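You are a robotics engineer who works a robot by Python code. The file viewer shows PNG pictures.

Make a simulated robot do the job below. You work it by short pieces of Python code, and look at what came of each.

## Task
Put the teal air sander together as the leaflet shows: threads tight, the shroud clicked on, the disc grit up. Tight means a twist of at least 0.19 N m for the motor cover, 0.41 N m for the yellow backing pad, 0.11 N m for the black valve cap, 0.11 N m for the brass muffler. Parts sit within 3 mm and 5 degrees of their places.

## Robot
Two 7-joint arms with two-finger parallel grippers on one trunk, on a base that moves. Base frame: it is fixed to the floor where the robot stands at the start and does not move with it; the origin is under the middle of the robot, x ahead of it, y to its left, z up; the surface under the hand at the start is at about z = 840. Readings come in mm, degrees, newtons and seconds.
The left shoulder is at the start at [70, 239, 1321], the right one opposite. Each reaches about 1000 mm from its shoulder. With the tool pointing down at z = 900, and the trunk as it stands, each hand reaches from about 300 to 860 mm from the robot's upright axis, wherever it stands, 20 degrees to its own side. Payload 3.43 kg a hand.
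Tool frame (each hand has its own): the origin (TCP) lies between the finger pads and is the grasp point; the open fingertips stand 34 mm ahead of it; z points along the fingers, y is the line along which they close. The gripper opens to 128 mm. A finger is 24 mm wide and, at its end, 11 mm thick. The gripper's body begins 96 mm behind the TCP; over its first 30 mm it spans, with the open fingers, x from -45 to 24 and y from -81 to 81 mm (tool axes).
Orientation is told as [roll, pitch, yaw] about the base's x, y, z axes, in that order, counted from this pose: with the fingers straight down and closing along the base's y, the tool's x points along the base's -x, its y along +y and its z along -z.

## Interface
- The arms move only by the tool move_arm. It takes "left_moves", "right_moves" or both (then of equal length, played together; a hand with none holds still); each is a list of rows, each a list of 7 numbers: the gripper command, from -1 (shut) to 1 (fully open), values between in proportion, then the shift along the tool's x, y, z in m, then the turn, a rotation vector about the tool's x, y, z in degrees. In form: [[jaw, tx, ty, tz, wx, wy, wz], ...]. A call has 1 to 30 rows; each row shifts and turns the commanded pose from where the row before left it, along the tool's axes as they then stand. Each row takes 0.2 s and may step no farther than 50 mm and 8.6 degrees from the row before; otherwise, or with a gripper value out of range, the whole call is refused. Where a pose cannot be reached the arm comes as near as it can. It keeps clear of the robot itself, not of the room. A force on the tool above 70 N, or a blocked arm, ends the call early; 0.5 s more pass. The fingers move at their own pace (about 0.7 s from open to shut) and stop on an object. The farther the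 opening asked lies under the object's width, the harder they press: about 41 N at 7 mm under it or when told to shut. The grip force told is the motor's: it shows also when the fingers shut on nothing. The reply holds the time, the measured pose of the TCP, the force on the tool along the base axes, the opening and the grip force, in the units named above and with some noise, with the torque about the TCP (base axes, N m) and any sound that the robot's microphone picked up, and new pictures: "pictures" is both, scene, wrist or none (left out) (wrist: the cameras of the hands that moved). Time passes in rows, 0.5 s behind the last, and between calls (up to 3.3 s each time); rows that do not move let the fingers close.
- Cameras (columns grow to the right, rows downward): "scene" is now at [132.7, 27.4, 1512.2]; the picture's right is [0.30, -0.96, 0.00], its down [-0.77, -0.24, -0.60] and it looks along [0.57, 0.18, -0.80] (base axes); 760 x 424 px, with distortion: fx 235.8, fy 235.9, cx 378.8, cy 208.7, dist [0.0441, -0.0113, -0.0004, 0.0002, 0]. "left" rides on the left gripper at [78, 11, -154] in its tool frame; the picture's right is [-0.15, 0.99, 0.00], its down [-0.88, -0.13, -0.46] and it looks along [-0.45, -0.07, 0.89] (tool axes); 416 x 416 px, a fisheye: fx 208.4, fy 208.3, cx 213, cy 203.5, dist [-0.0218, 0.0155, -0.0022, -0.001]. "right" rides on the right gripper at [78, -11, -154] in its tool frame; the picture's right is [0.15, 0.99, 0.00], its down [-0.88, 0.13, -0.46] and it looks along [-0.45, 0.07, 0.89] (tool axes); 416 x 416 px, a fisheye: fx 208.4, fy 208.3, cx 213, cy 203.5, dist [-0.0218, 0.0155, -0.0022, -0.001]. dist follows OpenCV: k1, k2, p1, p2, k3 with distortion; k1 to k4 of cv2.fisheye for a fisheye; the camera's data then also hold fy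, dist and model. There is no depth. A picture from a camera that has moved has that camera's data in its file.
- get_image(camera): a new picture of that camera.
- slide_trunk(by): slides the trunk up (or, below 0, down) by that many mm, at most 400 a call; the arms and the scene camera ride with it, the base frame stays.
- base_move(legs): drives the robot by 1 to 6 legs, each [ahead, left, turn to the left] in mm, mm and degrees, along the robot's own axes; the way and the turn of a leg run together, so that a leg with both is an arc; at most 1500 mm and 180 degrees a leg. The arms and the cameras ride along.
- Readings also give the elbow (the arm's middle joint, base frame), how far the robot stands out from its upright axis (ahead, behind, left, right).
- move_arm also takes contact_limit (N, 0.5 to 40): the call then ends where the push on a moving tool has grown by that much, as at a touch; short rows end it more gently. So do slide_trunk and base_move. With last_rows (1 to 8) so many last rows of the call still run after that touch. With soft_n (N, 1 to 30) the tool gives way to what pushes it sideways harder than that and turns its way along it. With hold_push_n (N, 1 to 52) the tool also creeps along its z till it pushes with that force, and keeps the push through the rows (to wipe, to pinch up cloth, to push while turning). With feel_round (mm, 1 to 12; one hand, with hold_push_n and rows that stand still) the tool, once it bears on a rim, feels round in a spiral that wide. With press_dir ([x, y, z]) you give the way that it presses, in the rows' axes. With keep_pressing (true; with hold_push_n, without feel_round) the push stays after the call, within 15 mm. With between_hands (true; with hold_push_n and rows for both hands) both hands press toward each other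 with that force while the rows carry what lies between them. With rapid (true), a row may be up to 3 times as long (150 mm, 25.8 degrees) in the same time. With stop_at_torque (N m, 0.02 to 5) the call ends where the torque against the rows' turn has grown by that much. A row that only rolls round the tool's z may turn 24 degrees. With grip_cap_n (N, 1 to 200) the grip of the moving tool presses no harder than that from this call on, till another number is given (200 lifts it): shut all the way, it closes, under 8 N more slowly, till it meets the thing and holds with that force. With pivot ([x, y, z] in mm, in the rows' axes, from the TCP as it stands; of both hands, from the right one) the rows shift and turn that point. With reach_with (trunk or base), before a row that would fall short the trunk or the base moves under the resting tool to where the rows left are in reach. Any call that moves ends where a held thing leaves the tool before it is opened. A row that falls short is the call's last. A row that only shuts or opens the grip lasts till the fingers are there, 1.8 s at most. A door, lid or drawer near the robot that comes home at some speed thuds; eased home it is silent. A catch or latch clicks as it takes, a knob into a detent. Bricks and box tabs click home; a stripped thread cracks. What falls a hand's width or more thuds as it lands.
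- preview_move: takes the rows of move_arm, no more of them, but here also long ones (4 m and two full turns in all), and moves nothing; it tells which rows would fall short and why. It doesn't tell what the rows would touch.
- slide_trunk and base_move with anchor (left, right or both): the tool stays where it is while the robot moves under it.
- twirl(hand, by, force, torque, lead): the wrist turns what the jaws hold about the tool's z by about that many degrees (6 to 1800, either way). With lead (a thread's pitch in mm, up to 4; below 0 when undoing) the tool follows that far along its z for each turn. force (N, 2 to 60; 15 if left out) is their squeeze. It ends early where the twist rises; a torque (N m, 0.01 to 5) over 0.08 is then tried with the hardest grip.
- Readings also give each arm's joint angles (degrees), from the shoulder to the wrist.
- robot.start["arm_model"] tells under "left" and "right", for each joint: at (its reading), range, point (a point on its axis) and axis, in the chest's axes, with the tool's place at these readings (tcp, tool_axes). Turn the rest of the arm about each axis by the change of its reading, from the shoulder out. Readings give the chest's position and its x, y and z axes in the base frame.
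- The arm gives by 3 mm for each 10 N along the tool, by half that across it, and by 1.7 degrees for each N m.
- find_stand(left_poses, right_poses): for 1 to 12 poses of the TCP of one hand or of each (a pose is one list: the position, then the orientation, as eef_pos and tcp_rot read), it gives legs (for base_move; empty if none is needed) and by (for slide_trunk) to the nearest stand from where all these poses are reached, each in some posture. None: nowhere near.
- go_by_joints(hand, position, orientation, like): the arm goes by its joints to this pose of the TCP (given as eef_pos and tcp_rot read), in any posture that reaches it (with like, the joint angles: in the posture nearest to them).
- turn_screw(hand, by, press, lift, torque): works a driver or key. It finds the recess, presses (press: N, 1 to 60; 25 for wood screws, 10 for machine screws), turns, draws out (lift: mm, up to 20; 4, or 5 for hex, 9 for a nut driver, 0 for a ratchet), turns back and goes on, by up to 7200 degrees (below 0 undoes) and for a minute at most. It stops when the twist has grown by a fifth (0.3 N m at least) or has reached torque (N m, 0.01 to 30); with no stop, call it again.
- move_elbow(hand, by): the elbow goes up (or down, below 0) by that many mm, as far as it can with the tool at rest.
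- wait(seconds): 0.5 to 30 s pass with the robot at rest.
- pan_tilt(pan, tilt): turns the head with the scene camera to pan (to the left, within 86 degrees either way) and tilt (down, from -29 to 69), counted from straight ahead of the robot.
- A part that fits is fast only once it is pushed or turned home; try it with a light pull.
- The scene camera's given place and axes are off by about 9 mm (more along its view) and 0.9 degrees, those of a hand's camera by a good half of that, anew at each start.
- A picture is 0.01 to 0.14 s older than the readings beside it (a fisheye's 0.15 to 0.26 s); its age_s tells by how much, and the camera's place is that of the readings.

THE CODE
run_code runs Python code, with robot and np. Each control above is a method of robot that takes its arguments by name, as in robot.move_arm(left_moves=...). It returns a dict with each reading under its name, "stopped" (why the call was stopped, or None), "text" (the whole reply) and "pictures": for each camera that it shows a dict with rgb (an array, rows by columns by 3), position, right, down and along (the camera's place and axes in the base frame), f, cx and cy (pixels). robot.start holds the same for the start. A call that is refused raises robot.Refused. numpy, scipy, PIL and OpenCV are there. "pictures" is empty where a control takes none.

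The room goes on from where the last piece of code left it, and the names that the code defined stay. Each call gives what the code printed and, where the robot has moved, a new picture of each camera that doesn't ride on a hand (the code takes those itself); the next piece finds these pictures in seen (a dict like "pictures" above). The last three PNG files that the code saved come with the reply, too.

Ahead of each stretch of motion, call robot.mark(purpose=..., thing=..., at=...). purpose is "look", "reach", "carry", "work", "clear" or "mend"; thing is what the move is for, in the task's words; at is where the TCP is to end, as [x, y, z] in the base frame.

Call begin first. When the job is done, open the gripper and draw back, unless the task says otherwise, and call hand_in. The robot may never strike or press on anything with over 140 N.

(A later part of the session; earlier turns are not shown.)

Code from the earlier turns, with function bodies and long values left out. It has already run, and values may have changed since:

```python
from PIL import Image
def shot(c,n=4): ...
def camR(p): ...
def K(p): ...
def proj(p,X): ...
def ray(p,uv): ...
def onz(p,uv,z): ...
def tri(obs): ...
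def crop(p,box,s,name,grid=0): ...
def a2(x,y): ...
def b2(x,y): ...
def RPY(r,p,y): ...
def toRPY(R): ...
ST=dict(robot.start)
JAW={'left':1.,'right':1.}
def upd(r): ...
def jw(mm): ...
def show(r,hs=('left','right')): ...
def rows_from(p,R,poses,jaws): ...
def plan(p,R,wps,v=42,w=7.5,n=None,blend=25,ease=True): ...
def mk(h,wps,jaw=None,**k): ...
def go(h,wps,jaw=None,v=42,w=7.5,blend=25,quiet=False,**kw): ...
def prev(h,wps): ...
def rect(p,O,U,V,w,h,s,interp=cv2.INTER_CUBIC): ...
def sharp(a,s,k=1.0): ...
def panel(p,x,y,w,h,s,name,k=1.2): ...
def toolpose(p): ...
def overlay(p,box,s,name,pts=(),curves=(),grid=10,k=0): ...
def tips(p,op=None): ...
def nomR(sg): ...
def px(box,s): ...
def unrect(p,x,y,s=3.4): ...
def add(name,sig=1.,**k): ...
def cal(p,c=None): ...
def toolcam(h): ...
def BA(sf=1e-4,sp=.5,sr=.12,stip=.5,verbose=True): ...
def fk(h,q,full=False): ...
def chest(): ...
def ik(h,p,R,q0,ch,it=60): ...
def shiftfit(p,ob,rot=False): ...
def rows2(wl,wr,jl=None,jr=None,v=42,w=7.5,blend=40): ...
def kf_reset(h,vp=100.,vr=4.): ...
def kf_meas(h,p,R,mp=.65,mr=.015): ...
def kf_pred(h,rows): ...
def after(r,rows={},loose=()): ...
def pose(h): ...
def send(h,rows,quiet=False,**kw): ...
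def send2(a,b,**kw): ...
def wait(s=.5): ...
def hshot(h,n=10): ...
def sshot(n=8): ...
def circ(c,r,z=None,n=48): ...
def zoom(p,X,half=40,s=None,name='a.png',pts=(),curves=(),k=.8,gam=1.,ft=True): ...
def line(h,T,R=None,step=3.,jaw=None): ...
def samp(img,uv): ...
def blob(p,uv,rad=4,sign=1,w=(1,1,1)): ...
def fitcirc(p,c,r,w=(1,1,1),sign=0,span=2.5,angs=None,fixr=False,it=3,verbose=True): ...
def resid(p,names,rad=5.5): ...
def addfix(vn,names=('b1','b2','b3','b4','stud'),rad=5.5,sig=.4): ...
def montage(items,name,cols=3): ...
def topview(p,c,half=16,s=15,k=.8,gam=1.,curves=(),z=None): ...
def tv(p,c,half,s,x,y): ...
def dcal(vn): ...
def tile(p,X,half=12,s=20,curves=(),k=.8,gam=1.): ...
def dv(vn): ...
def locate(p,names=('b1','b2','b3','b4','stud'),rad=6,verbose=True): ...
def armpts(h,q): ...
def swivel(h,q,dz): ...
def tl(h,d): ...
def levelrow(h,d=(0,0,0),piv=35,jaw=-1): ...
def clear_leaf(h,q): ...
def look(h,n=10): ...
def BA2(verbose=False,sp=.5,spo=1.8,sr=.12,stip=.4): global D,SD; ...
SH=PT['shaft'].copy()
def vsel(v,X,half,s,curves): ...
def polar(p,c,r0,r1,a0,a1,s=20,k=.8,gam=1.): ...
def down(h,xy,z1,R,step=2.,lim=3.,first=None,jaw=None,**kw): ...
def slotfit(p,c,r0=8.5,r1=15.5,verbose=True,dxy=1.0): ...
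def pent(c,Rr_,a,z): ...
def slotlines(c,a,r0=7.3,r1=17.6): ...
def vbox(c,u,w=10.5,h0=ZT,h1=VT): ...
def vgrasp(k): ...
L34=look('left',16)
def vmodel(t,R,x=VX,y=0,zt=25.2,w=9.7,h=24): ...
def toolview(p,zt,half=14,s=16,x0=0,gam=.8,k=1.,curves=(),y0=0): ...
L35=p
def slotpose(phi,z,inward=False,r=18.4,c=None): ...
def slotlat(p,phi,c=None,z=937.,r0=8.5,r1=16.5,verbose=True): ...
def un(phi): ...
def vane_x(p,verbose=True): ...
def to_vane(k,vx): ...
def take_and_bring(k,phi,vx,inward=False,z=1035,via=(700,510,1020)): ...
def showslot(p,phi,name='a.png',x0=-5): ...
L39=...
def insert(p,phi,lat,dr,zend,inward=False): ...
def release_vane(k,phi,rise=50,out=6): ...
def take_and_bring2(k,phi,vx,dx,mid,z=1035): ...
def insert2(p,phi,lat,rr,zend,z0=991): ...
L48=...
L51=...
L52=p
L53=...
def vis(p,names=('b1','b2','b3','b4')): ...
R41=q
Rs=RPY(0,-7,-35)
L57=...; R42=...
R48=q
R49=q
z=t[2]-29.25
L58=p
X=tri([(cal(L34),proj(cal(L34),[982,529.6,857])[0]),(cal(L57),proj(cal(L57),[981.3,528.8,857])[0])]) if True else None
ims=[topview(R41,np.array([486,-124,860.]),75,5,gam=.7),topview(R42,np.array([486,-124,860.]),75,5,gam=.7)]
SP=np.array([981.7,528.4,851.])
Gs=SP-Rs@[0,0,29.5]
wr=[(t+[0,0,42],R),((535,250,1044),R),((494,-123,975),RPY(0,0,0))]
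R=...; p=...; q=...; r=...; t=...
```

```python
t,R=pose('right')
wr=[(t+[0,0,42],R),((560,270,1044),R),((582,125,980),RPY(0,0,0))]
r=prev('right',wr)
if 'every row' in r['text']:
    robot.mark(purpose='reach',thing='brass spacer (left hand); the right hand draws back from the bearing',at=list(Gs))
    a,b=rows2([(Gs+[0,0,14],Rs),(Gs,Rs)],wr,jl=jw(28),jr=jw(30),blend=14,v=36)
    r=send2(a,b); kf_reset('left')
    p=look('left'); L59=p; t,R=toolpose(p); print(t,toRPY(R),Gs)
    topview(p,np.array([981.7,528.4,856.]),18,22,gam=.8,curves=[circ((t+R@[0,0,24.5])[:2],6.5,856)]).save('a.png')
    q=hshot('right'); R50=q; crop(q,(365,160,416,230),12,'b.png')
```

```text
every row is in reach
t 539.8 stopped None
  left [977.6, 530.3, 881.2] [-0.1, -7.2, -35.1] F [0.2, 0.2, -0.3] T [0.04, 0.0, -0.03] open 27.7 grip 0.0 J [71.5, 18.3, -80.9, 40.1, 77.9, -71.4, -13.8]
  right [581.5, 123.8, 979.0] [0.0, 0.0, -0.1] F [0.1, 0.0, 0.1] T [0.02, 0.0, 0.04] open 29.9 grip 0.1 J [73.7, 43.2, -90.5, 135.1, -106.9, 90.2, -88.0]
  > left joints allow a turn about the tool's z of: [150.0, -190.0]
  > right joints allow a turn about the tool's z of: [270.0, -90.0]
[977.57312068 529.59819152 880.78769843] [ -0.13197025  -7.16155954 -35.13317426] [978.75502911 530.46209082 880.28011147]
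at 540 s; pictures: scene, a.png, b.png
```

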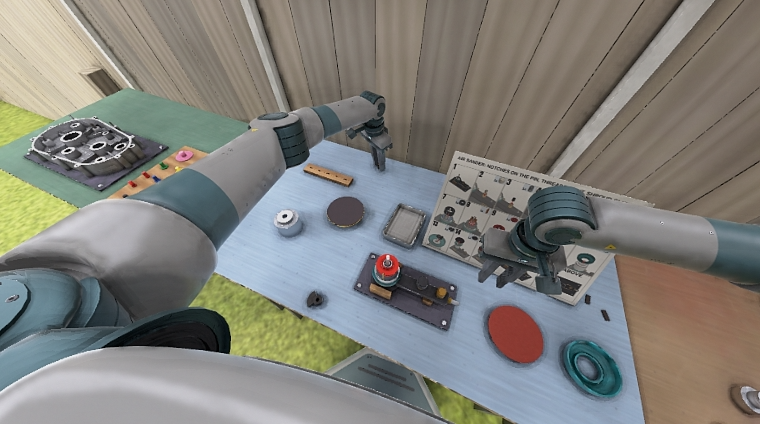

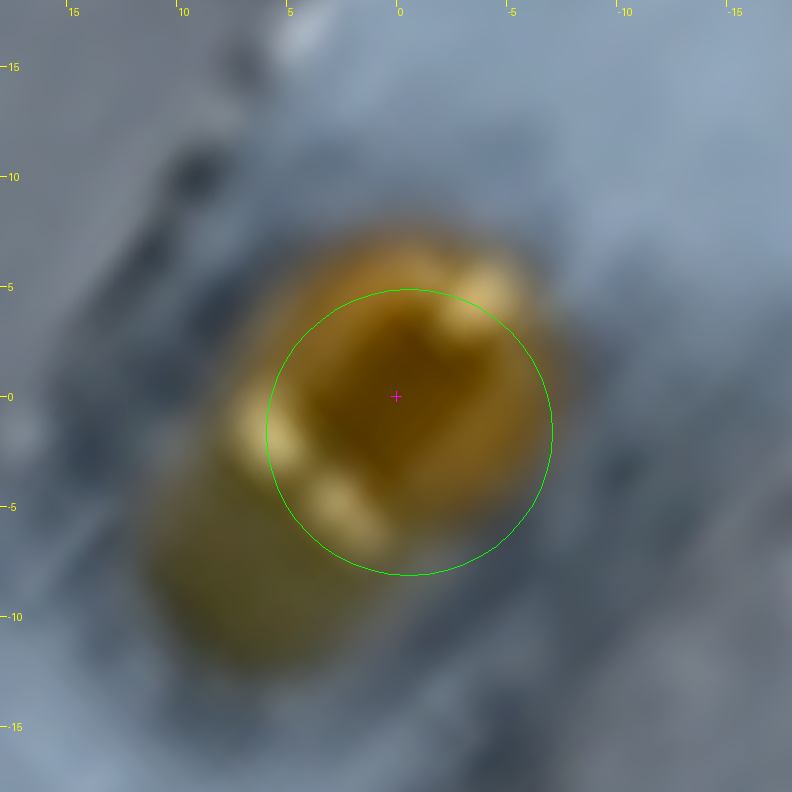

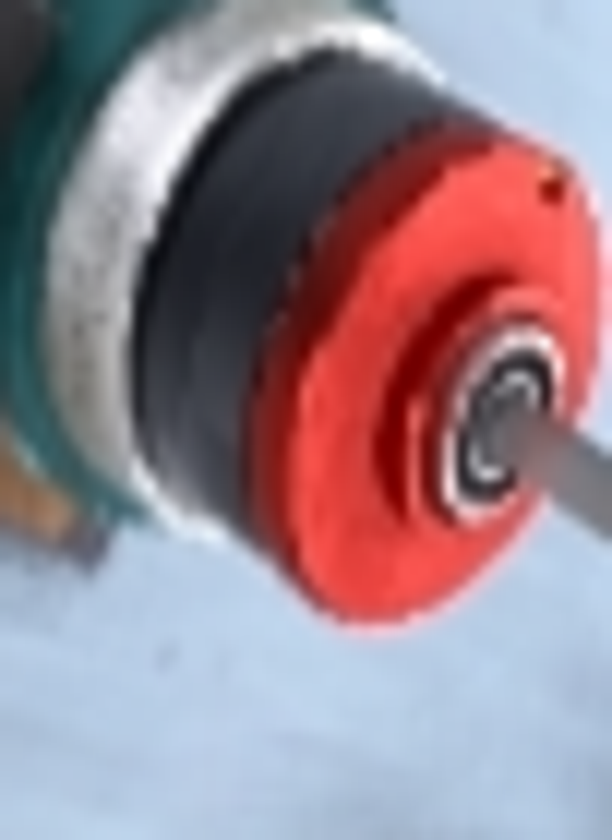

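```python
j=JAW['left']
r=send('left',[[j,-.0008,.0015,0,0,0,0],[j,0,0,0,0,0,0],[-1,0,0,0,0,0,0]],grip_cap_n=22)
p=look('left'); L60=p; t,R=toolpose(p); print(t,toRPY(R),ST['left_mean force'])
c,rr=fitcirc(p,[982.3,528.2,856],4.2,sign=1,span=2); c2,rr=fitcirc(p,[982.3,528.2,856],6.5,w=(-1,0,1),sign=1,span=2,angs=range(-100,30,5),fixr=True)
print(R.T@(c-t),R.T@(c2-t))
topview(p,np.array([982.3,528.2,856.]),18,22,gam=.8,curves=[circ(c2[:2],6.5,856),circ(c2[:2],6.5,840.3)]).save('a.png')
```

```text
t 542.4 stopped None
  left [979.6, 530.6, 881.9] [-0.1, -6.9, -35.1] F [0.5, -0.3, -0.2] T [0.02, -0.01, 0.03] open 13.3 grip 20.4 J [71.7, 17.5, -80.7, 38.4, 78.2, -71.7, -14.9]
  > left joints allow a turn about the tool's z of: [150.0, -190.0]
  est [979.3 530.5 881.2] [ -0.1  -7.1 -35.1]
[979.49326034 530.47267888 881.16874946] [ -0.17846791  -7.01219979 -35.16038935] [-0.02, -0.13, 0.51]
circle [983.25 528.26 856.  ] r 3.16 n 50 mad 0.27
circle [982.96 527.69 856.  ] r 6.5 n 26 mad 0.11
[-1.24084398  0.43891023 25.50980722] [-1.3346584  -0.19754851 25.52332899]
at 543 s; pictures: scene, a.png
```

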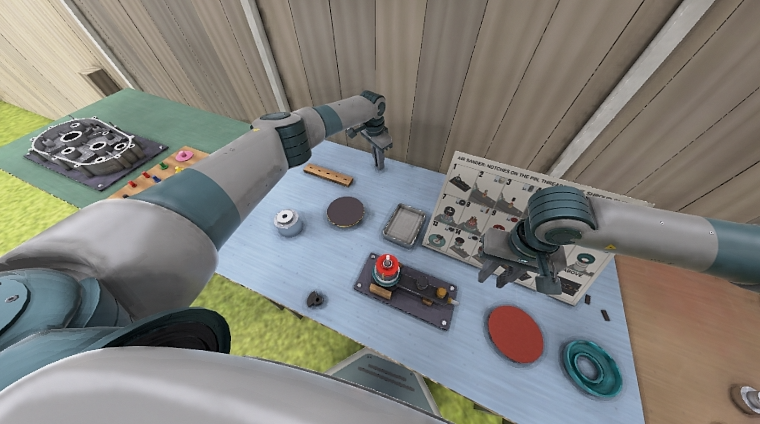

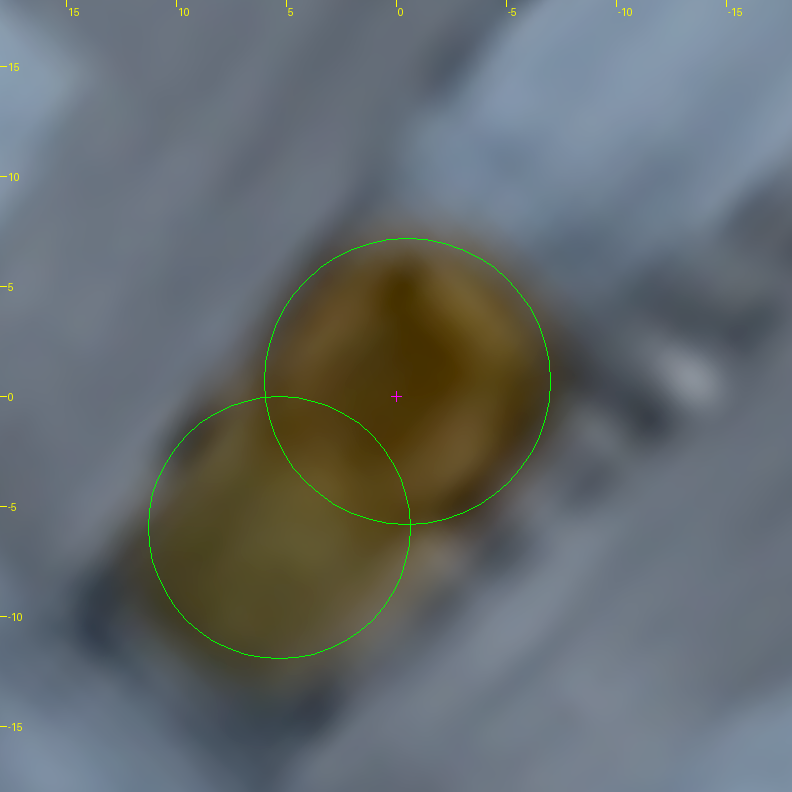

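```python
t,R=pose('left'); SB=R.T@(np.array([982.6,527.95,840.3])-t); SB[1]=0; print(SB)
Rs2=RPY(0,-7,-130); Ts=np.array([SH[0],SH[1],0])-Rs2@SB; print(Ts)
wps=[(t+[-6,0,40],R),((800,490,1005),RPY(0,-7,-72)),((590,395,1054),RPY(0,-7,-122)),(Ts+[0,0,1012],Rs2),(Ts+[0,0,1003],Rs2)]
r=prev('left',wps+[(Ts+[0,0,950],Rs2)])
if 'every row' in r['text']:
    robot.mark(purpose='carry',thing='brass spacer onto the shaft',at=list(Ts+[0,0,952]))
    r=go('left',wps,blend=16); kf_reset('left')
    p=look('left'); L61=p; t,R=toolpose(p); print(t,toRPY(R),t+R@SB)
    s=locate(p,vis(p))
    c,rr=fitcirc(p,[SH[0],SH[1],944.5],29,w=(-1,1,1),sign=1,angs=range(-20,125,5),fixr=True)
    B=t+R@SB
    topview(p,np.array([SH[0],SH[1],994.]),32,14,gam=.8,curves=[circ(SH[:2],3.75,994),circ(SH[:2],11,952),circ(B[:2],7,B[2]),circ(B[:2],7,B[2]+15.7),circ(SH[:2],29,944.5)]).save('a.png')
```

```text
[ 1.02652674  0.         41.05113282]
[547.03258048 372.42369492  40.87024604]
every row is in reach
t 547.3 stopped None
  left [547.4, 370.3, 1042.2] [0.2, -6.8, -129.8] F [-0.1, 0.2, 0.1] T [-0.02, 0.02, 0.0] open 13.3 grip 20.4 J [79.3, 30.5, -86.1, 136.0, 85.1, -89.4, -25.1]
  > left joints allow a turn about the tool's z of: [140.0, -200.0]
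  est [ 547.4  370.6 1042.4] [   0.2   -6.8 -129.8]
[ 546.51196987  370.51043549 1041.38958503] [   0.09765135   -6.75626255 -129.79814921] [ 544.12694066  367.53834075 1000.50282003]
shift [-0.79 -0.54 -0.25] ['b2', 'b4'] [-0.5  0.2  0.4 -0.2]
circle [544.02 369.04 944.5 ] r 29 n 29 mad 0.13
at 548 s; pictures: scene, a.png
```

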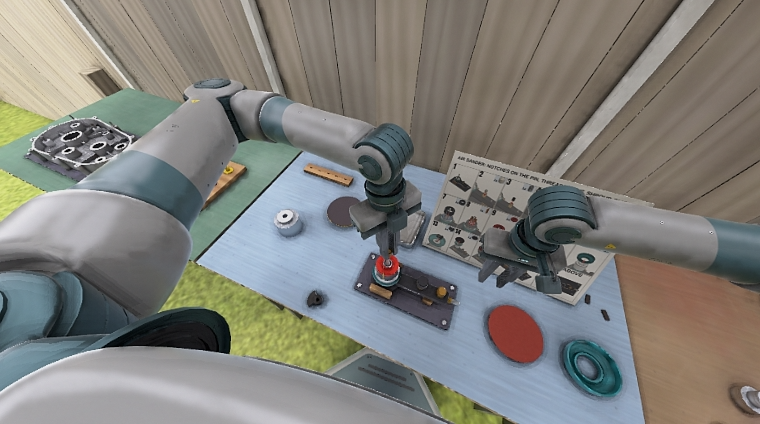

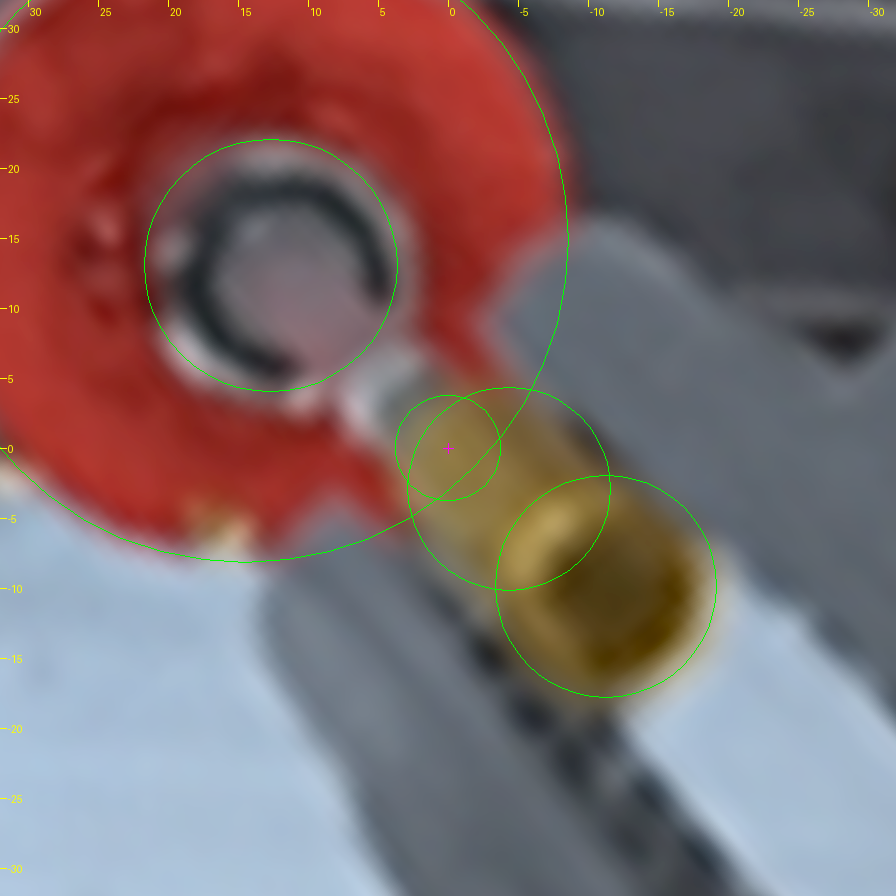

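```python
TS=np.array([544.1,369.1,0])-Rs2@SB
r=go('left',[(TS+[0,0,996.5],Rs2)],v=4,quiet=True); kf_reset('left'); p=look('left',3); t,R=pose('left'); print('settled',(t+R@SB).round(2))
r=down('left',TS[:2],TS[2]+972,Rs2,step=2,lim=4,first=t[2]-.5)
p=look('left'); L62=p; t,R=toolpose(p); B=t+R@SB; print(B,ST['left_mean force'])
topview(p,np.array([SH[0],SH[1],B[2]+15.7]),24,18,gam=.8,curves=[circ(SH[:2],3.75,994),circ(B[:2],7,B[2]+15.7)]).save('a.png')
```

```text
settled [543.82 369.88 995.82]
t 552.6 stopped None
  left [545.9, 371.5, 1015.1] [-0.1, -7.2, -130.4] F [1.3, 0.7, -0.5] T [0.02, -0.07, -0.01] open 13.3 grip 20.6 J [76.5, 30.9, -88.1, 135.1, 81.4, -88.3, -26.8]
  > left joints allow a turn about the tool's z of: [140.0, -200.0]
  est [ 546.4  371.9 1013.7] [  -0.    -7.1 -130.1]
[543.77452748 368.64205011 972.91789577] [2.07, 0.69, -0.15]
at 553 s; pictures: scene, a.png
```

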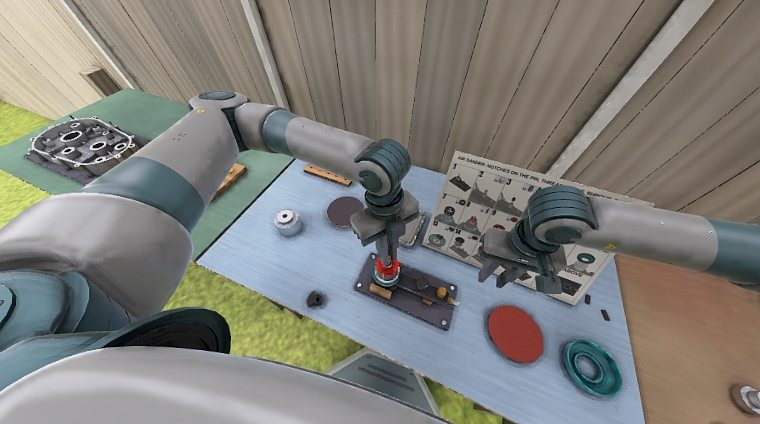

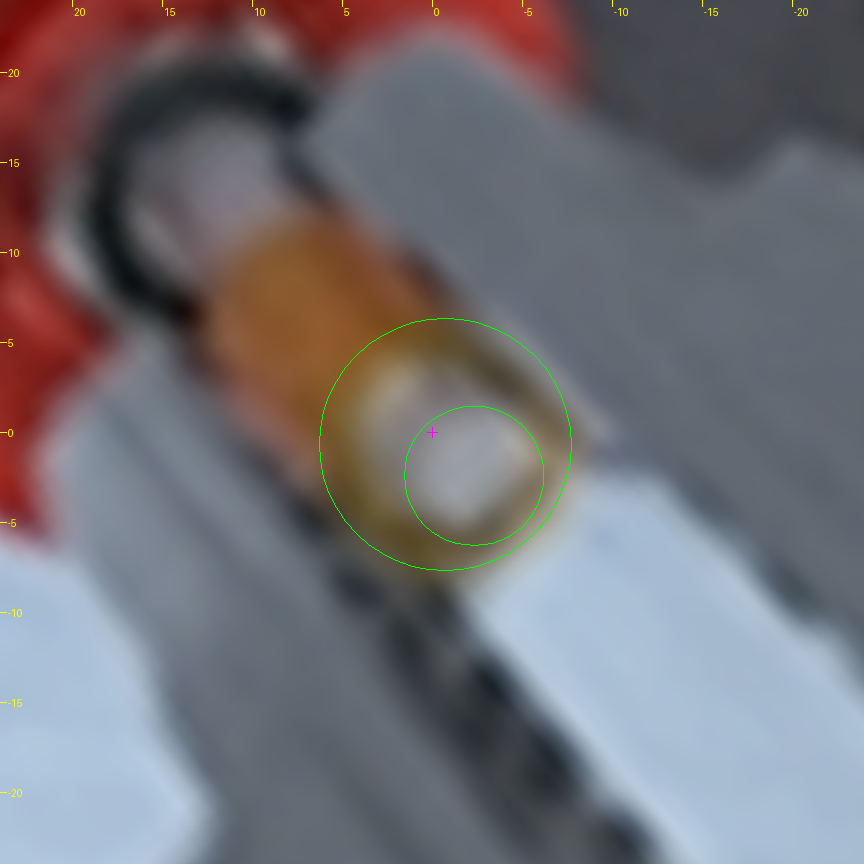

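```python
rows=[[-1,*tl('left',[.45,.15,-2]),0,0,0]]+[[-1,*tl('left',[0,0,-3]),0,0,0]]*4+[[-1,*tl('left',[0,0,-1.6]),0,0,0]]*8
r=send('left',rows,contact_limit=7)
p=look('left'); L63=p; t,R=toolpose(p); B=t+R@SB; print(B,ST['left_mean force'])
q=hshot('right'); crop(q,(365,160,416,230),12,'b.png')
```

```text
t 555.9 stopped stopped in row 11 (left hand): the force on the tool changed by as much as was asked; the commanded pose now lies on the row's line, as far along as the tool got
  left [547.2, 370.9, 996.8] [-0.4, -7.1, -130.4] F [0.0, 2.4, -0.3] T [0.06, 0.01, -0.02] open 13.3 grip 20.5 J [74.6, 31.0, -89.5, 134.1, 78.8, -87.6, -27.8]
  > left joints allow a turn about the tool's z of: [140.0, -200.0]
  > stopped in row 11 (left hand): the force on the tool changed by as much as was asked; the commanded pose now lies on the row's line, as far along as the tool got
  est [547.2 370.9 996.8] [  -0.4   -7.1 -130.4]
[544.11077328 367.55831863 955.4255814 ] [-0.4, 2.03, -0.22]
at 556 s; pictures: scene, b.png
```

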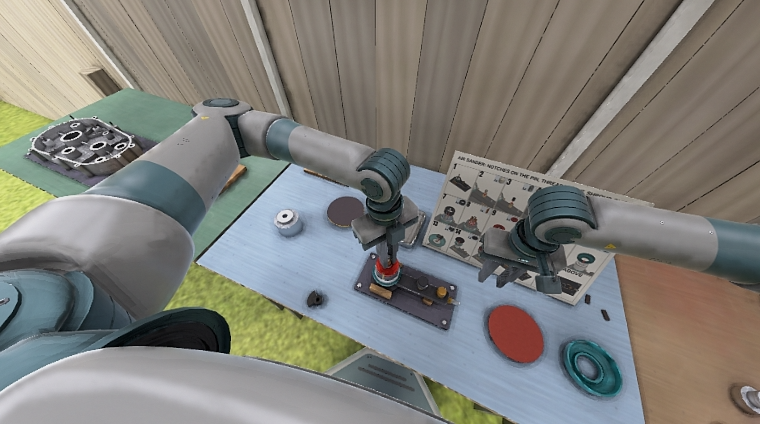

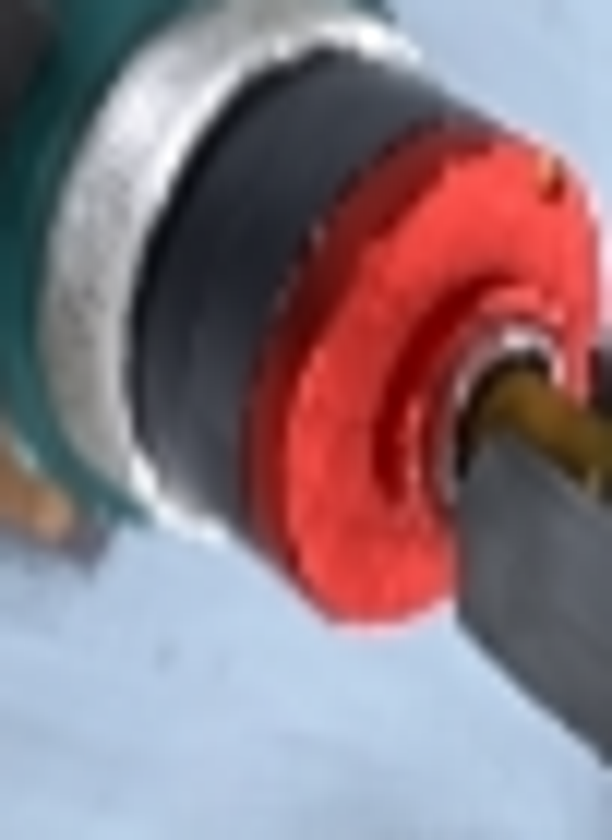

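```python
ims=[]
for nm,p in(('L51',L51),('L52',L52),('L53',L53),('L39',L39),('L35',L35),('L48',L48)):
    uv=proj(cal(p),[618.5,721,904])[0]; print(nm,uv.round(),cal(p)['position'].round())
    ims.append(topview(p,np.array([618.5,721,904.]),70,4,gam=.9))
montage(ims,'a.png')
```

```text
L51 [350. 173.] [ 496.  627. 1080.]
L52 [378. 193.] [ 495.  626. 1032.]
L53 [396. 169.] [ 465.  387. 1189.]
L39 [383.  60.] [ 476.  444. 1190.]
L35 [  2. 193.] [ 886.  715. 1053.]
L48 [ 54. 285.] [ 902.  867. 1052.]
at 556 s; pictures: a.png
```

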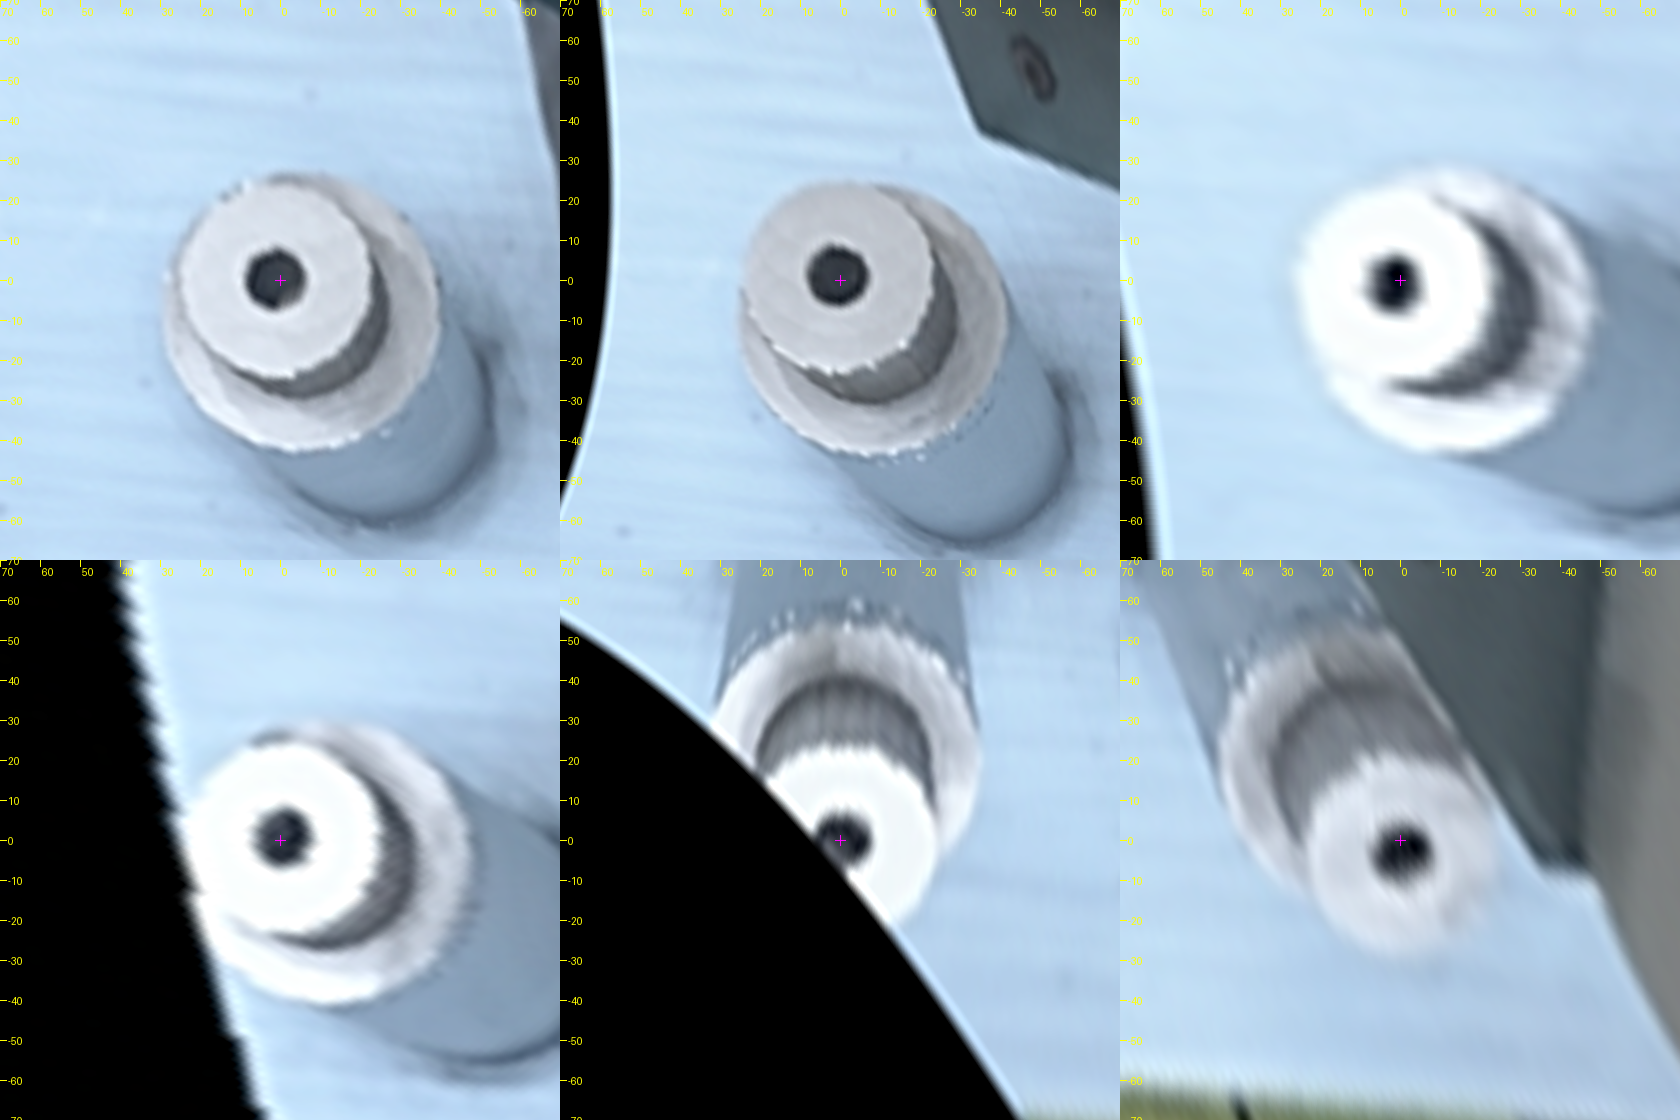

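```python
t,R=pose('left'); Rc=RPY(0,0,-40)
wps=[(t+[0,0,48],R),((600,450,1040),RPY(0,-4,-108)),((618.5,680,1000),RPY(0,0,-48)),((618.5,721.5,958),Rc)]
r=prev('left',wps+[((618.5,721.5,902),Rc)])
if 'every row' in r['text']:
    robot.mark(purpose='clear',thing='brass spacer',at=list(t+[0,0,48]))
    send('left',[[jw(24),0,0,0,0,0,0]],quiet=True)
    robot.mark(purpose='reach',thing='motor cover',at=[618.5,721.5,902])
    rows=mk('left',wps,blend=12)
    for k in range(3,len(rows)): rows[k][0]=jw(96)
    r=send('left',rows); kf_reset('left')
    p=look('left'); L64=p; t,R=toolpose(p)
    c,rr=fitcirc(p,[618.5,721.5,904.5],7.7,sign=1,span=3); c2,r2=fitcirc(p,[*c[:2],904.5],24,sign=-1,span=3,angs=range(60,220,5))
    topview(p,c,60,8,gam=1.,curves=[circ(c[:2],24,904.5),circ(c[:2],36.5,893),circ(c[:2],36.5,840.3)]).save('a.png')
    q=hshot('right'); R51=q; crop(q,(365,160,416,230),12,'b.png')
```

```text
every row is in reach
t 561.1 stopped None
  left [617.8, 722.8, 957.4] [0.0, -0.4, -40.0] F [0.1, -0.6, -0.4] T [-0.01, -0.04, -0.01] open 95.8 grip 0.0 J [67.1, 75.3, -84.6, 121.0, 76.1, -78.1, 6.8]
  > left joints allow a turn about the tool's z of: [180.0, -160.0]
  est [617.9 722.6 957.5] [  0.   -0.3 -40. ]
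circle [618.99 721.39 904.5 ] r 7.53 n 60 mad 0.1
circle [618.58 722.05 904.5 ] r 23.6 n 32 mad 0.18
at 562 s; pictures: scene, a.png, b.png
```

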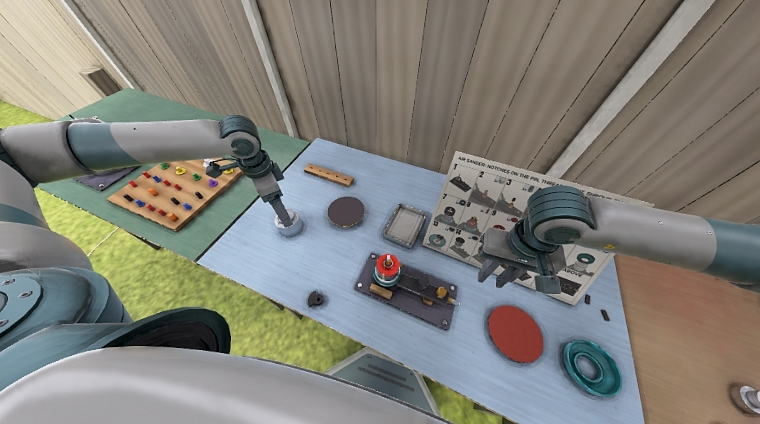

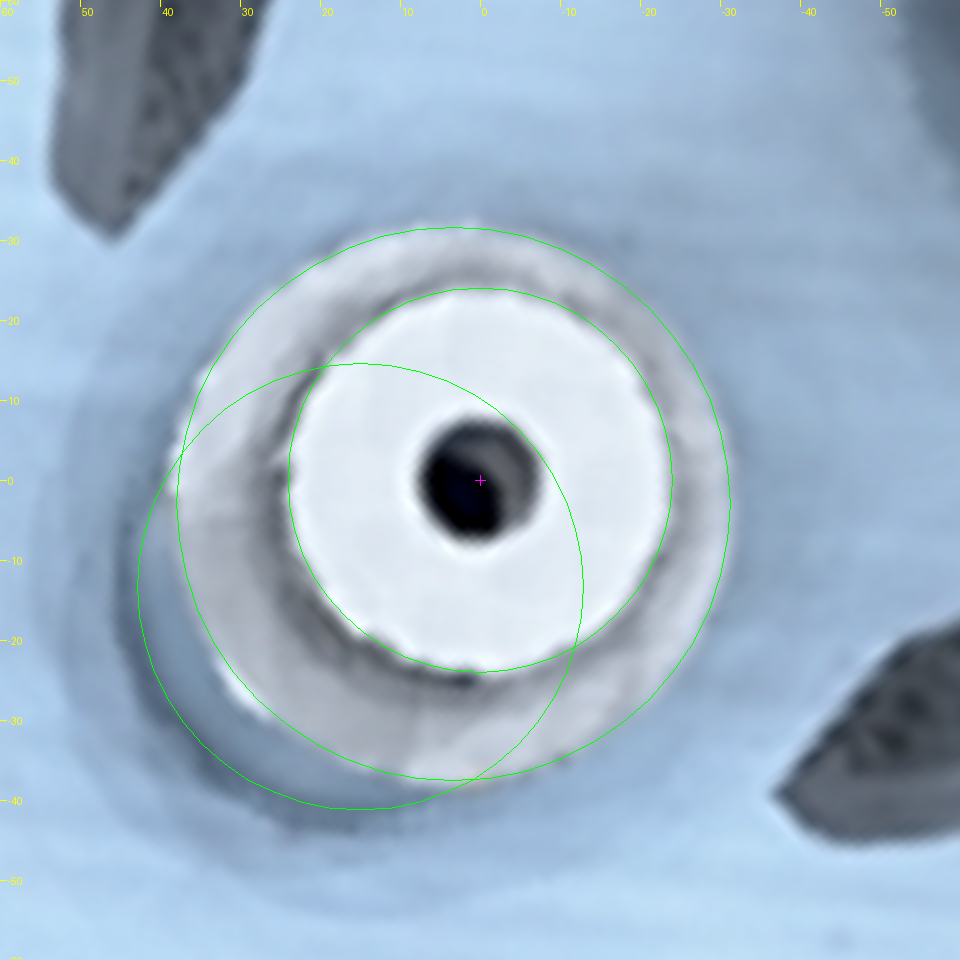

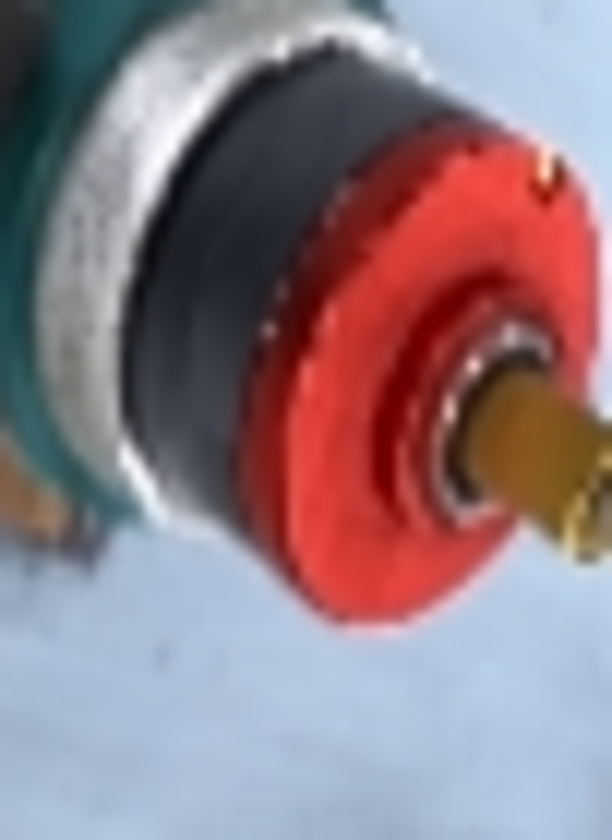

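```python
C=np.array([619,721.5])
r=go('left',[((*C,930),Rc),((*C,899),Rc)],v=18,blend=8,quiet=True)
r=send('left',[[-1,0,0,0,0,0,0]],grip_cap_n=35); kf_reset('left')
p=look('left'); L65=p; t,R=toolpose(p); print(t,toRPY(R),ST['left_mean force'])
c,rr=fitcirc(p,[*C,904.5],7.5,sign=1,span=3); CT=R.T@(c-t); print('top centre in tool',CT.round(2))
toolview(p,CT[2],half=50,s=9,gam=1.).save('a.png')
```

```text
t 564.1 stopped None
  left [619.4, 720.2, 898.1] [-0.2, 0.3, -40.0] F [0.8, -0.3, 0.8] T [-0.05, 0.0, 0.04] open 73.5 grip 32.1 J [62.9, 72.0, -88.4, 116.9, 71.0, -72.5, 7.6]
  > left joints allow a turn about the tool's z of: [180.0, -160.0]
  est [619.2 720.9 898.6] [ -0.1   0.2 -40. ]
[618.89755378 719.67083251 897.65525435] [ -0.21462402   0.2376616  -40.0156878 ] [0.52, -0.56, 0.66]
circle [617.08 721.26 904.5 ] r 7.56 n 60 mad 0.11
top centre in tool [ 2.44  0.02 -6.83]
at 565 s; pictures: scene, a.png
```

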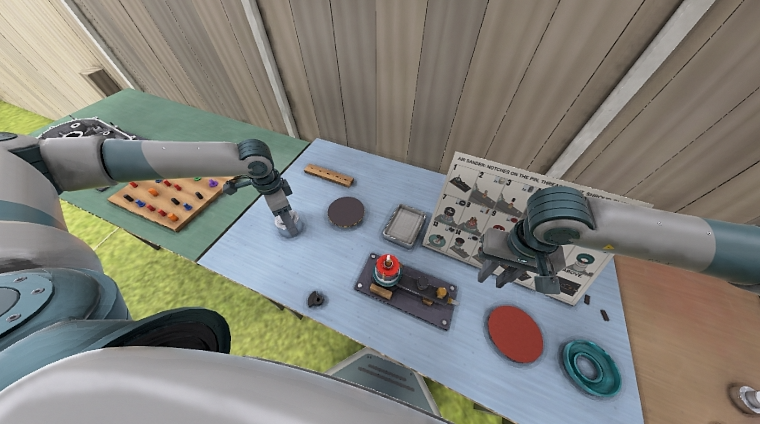

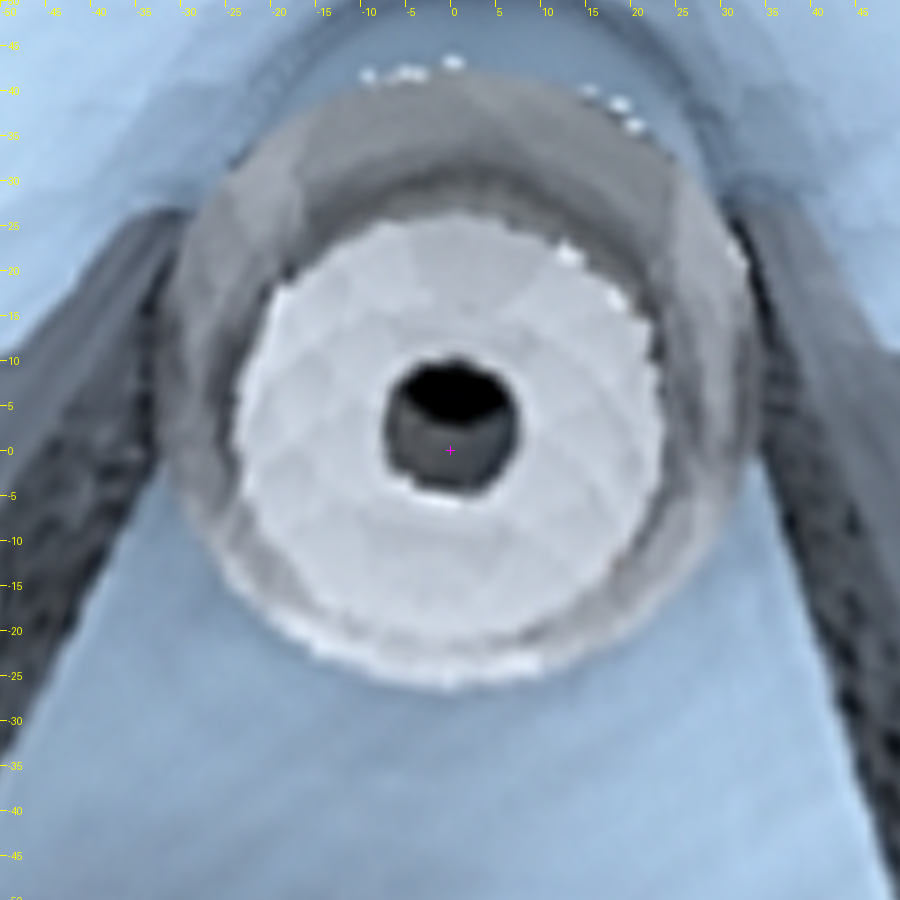

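```python
p=L65; t,R=toolpose(p)
for nm,z,r0,kw in(('neck',904.5,23.7,dict(sign=-1,angs=list(range(60,225,5))+list(range(-70,-10,5)))),('shoulder',893,37,dict(sign=-1,w=(1,0,-.6),angs=list(range(95,190,5))+list(range(-95,15,5)))),('base',840.3,37.5,dict(sign=-1,angs=range(105,178,4),fixr=True))):
    c,rr=fitcirc(p,[617.5,721,z],r0,span=3,**kw); print(nm,(R.T@(c-t)).round(2))
print('L64')
for nm,z,r0,kw in(('shoulder',893,37,dict(sign=-1,w=(1,0,-.6))),('base',840.3,37.5,dict(sign=-1,angs=range(100,178,4),fixr=True))):
    c,rr=fitcirc(L64,[619,721.4,z],r0,span=3,**kw)
for nm,pp in(('L51',L51),('L52',L52),('L53',L53)):
    c,rr=fitcirc(pp,[619,721.4,904.5],7.5,sign=1,span=3)
obs=[]
for pp in(L51,L52,L53,L64,L48,L39):
    c,rr=fitcirc(pp,[619,721.4,904.5],7.5,sign=1,span=4,verbose=False); obs.append((cal(pp),proj(cal(pp),c)[0]))
print(tri(obs))
```

```text
circle [616.88 721.33 904.5 ] r 23.55 n 42 mad 0.28
neck [ 2.64 -0.06 -6.83]
circle [616.98 721.38 893.  ] r 36.76 n 39 mad 0.18
shoulder [2.55 0.1  4.67]
circle [619.67 720.24 840.3 ] r 37.5 n 17 mad 0.26
base [-0.46  1.15 57.35]
L64
circle [618.8  721.67 893.  ] r 36.82 n 60 mad 0.21
circle [621.6  720.78 840.3 ] r 37.5 n 19 mad 0.18
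circle [618.22 721.89 904.5 ] r 7.52 n 60 mad 0.1
circle [619.07 721.34 904.5 ] r 7.56 n 60 mad 0.1
circle [617.15 721.96 904.5 ] r 6.81 n 60 mad 0.11
(array([618.15556081, 721.34435065, 904.8773631 ]), [array([-0.21,  0.3 ]), array([ 0.17, -0.63]), array([-0.12,  0.58]), array([-0.61, -0.32]), array([0.68, 0.03]), array([ 0.31, -0.79])])
at 565 s; pictures: none, as the robot has not moved
```

```python
t,R=pose('left'); CB=np.array([2.3,0,57.35]); Rc2=RPY(0,0,55); Tc=np.array([SH[0],SH[1],0])-Rc2@CB
wps=[(t+[0,0,45],R),((625,590,1030),RPY(0,0,0)),((598,440,1070),RPY(0,0,40)),(Tc+[0,0,1012],Rc2),(Tc+[0,0,975],Rc2)]
r=prev('left',wps+[(Tc+[0,0,903],Rc2)])
if 'every row' in r['text']:
    robot.mark(purpose='carry',thing='motor cover over the motor onto the housing thread',at=list(Tc+[0,0,917]))
    r=go('left',wps,blend=12,v=36); kf_reset('left')
    p=look('left'); L66=p; t,R=toolpose(p); print(t,toRPY(R),t+R@CB,ST['left_mean force'])
    s=locate(p,vis(p))
    c,rr=fitcirc(p,t+R@[2.4,0,-6.83],7.5,sign=1,span=3); print((R.T@(c-t)).round(2))
    Image.fromarray(p['rgb']).resize((832,832),Image.BICUBIC).save('a.png')
    q=hshot('right'); crop(q,(340,140,416,250),8,'b.png')
```

```text
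every row is in reach
t 569.2 stopped None
  left [546.1, 371.7, 1031.8] [-0.2, 0.0, 55.0] F [0.4, 0.6, -1.9] T [0.0, -0.01, -0.02] open 73.4 grip 31.9 J [74.9, 26.4, -83.6, 137.4, 80.0, -99.7, 164.1]
  > left joints allow a turn about the tool's z of: [340.0, -10.0]
  est [ 546.1  371.6 1031.9] [-0.2  0.  55. ]
[ 545.41366493  372.21952737 1032.25394824] [-0.16681453 -0.03108321 54.90862636] [544.24594506 370.26705227 974.90295198] [0.09, -0.22, -1.7]
shift [ 0.47 -0.19  0.31] ['b1', 'b2', 'b3'] [ 0.1 -0.1 -0.  -0.3  0.1  0.3]
circle [ 543.82  370.2  1039.08] r 7.66 n 60 mad 0.18
[ 2.56  0.12 -6.83]
at 570 s; pictures: scene, a.png, b.png
```

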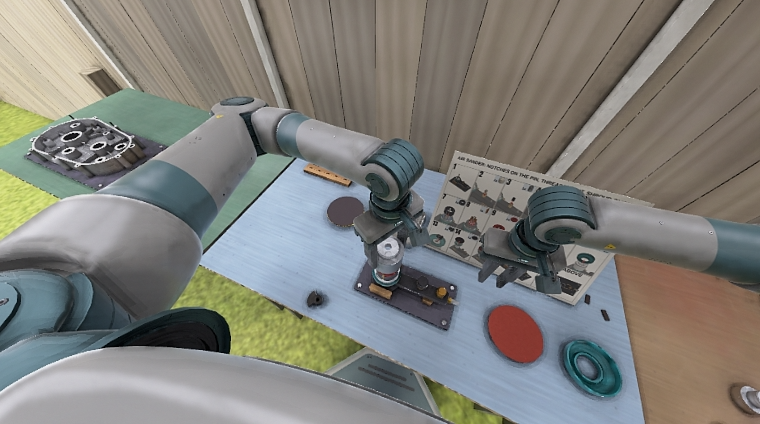

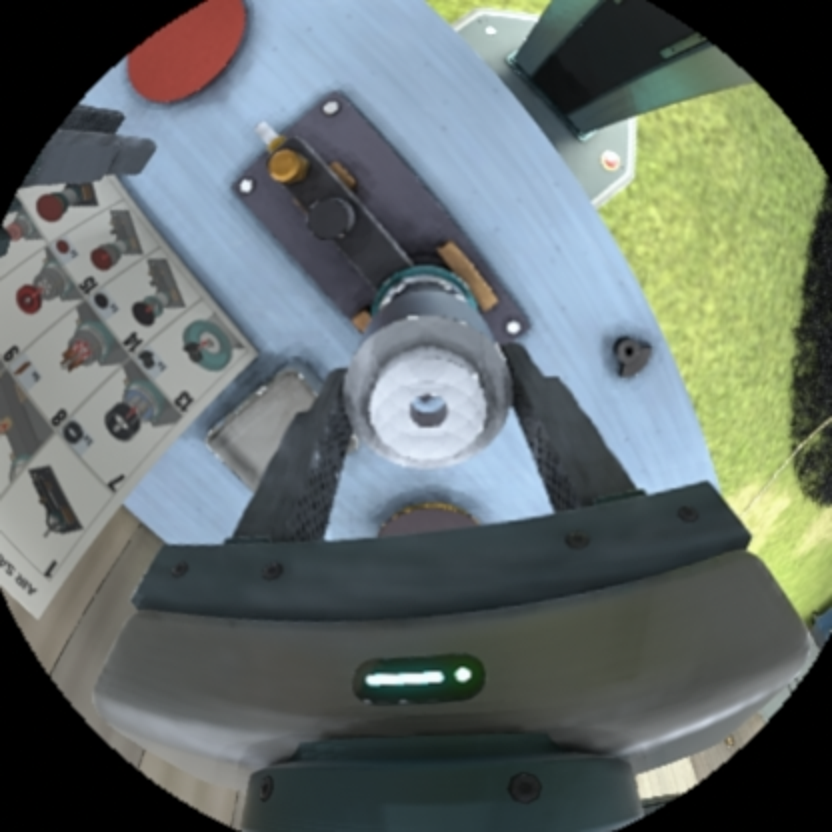

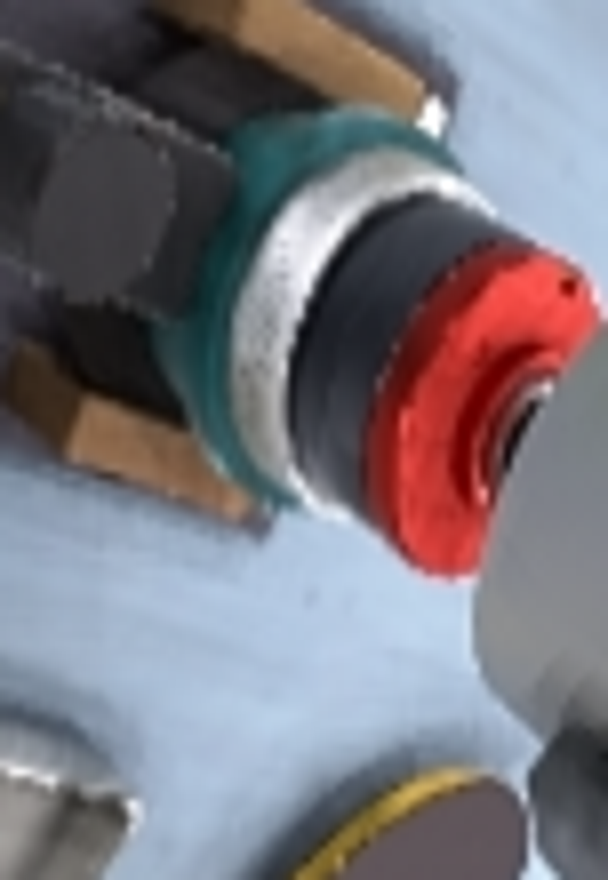

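```python
TC=np.array([544.8,369.3,0])-Rc2@CB
r=down('left',TC[:2],TC[2]+928.5,Rc2,step=4,lim=4,first=TC[2]+956); kf_reset('left')
p=look('left'); L67=p; t,R=toolpose(p); print(t,toRPY(R),t+R@CB,ST['left_mean force'])
toolview(p,-6.83,half=14,s=28,x0=2,gam=1.,curves=[circ(SH[:2],3.75,994)]).save('a.png')
q=hshot('right'); crop(q,(340,140,416,250),8,'b.png')
```

```text
t 572.4 stopped None
  left [545.9, 369.1, 987.1] [-0.1, -0.2, 55.2] F [0.3, 0.3, -2.0] T [0.0, -0.02, 0.0] open 73.4 grip 32.4 J [71.1, 26.8, -87.9, 135.5, 73.2, -97.5, 162.5]
  > left joints allow a turn about the tool's z of: [340.0, -10.0]
  est [546.  370.4 986.3] [-0.  -0.1 55.1]
[545.17340151 370.24032067 986.4280241 ] [-0.04361719 -0.15658334 55.225012  ] [543.98684326 368.45494968 929.07196923] [-0.15, -0.37, -1.58]
at 573 s; pictures: scene, a.png, b.png
```

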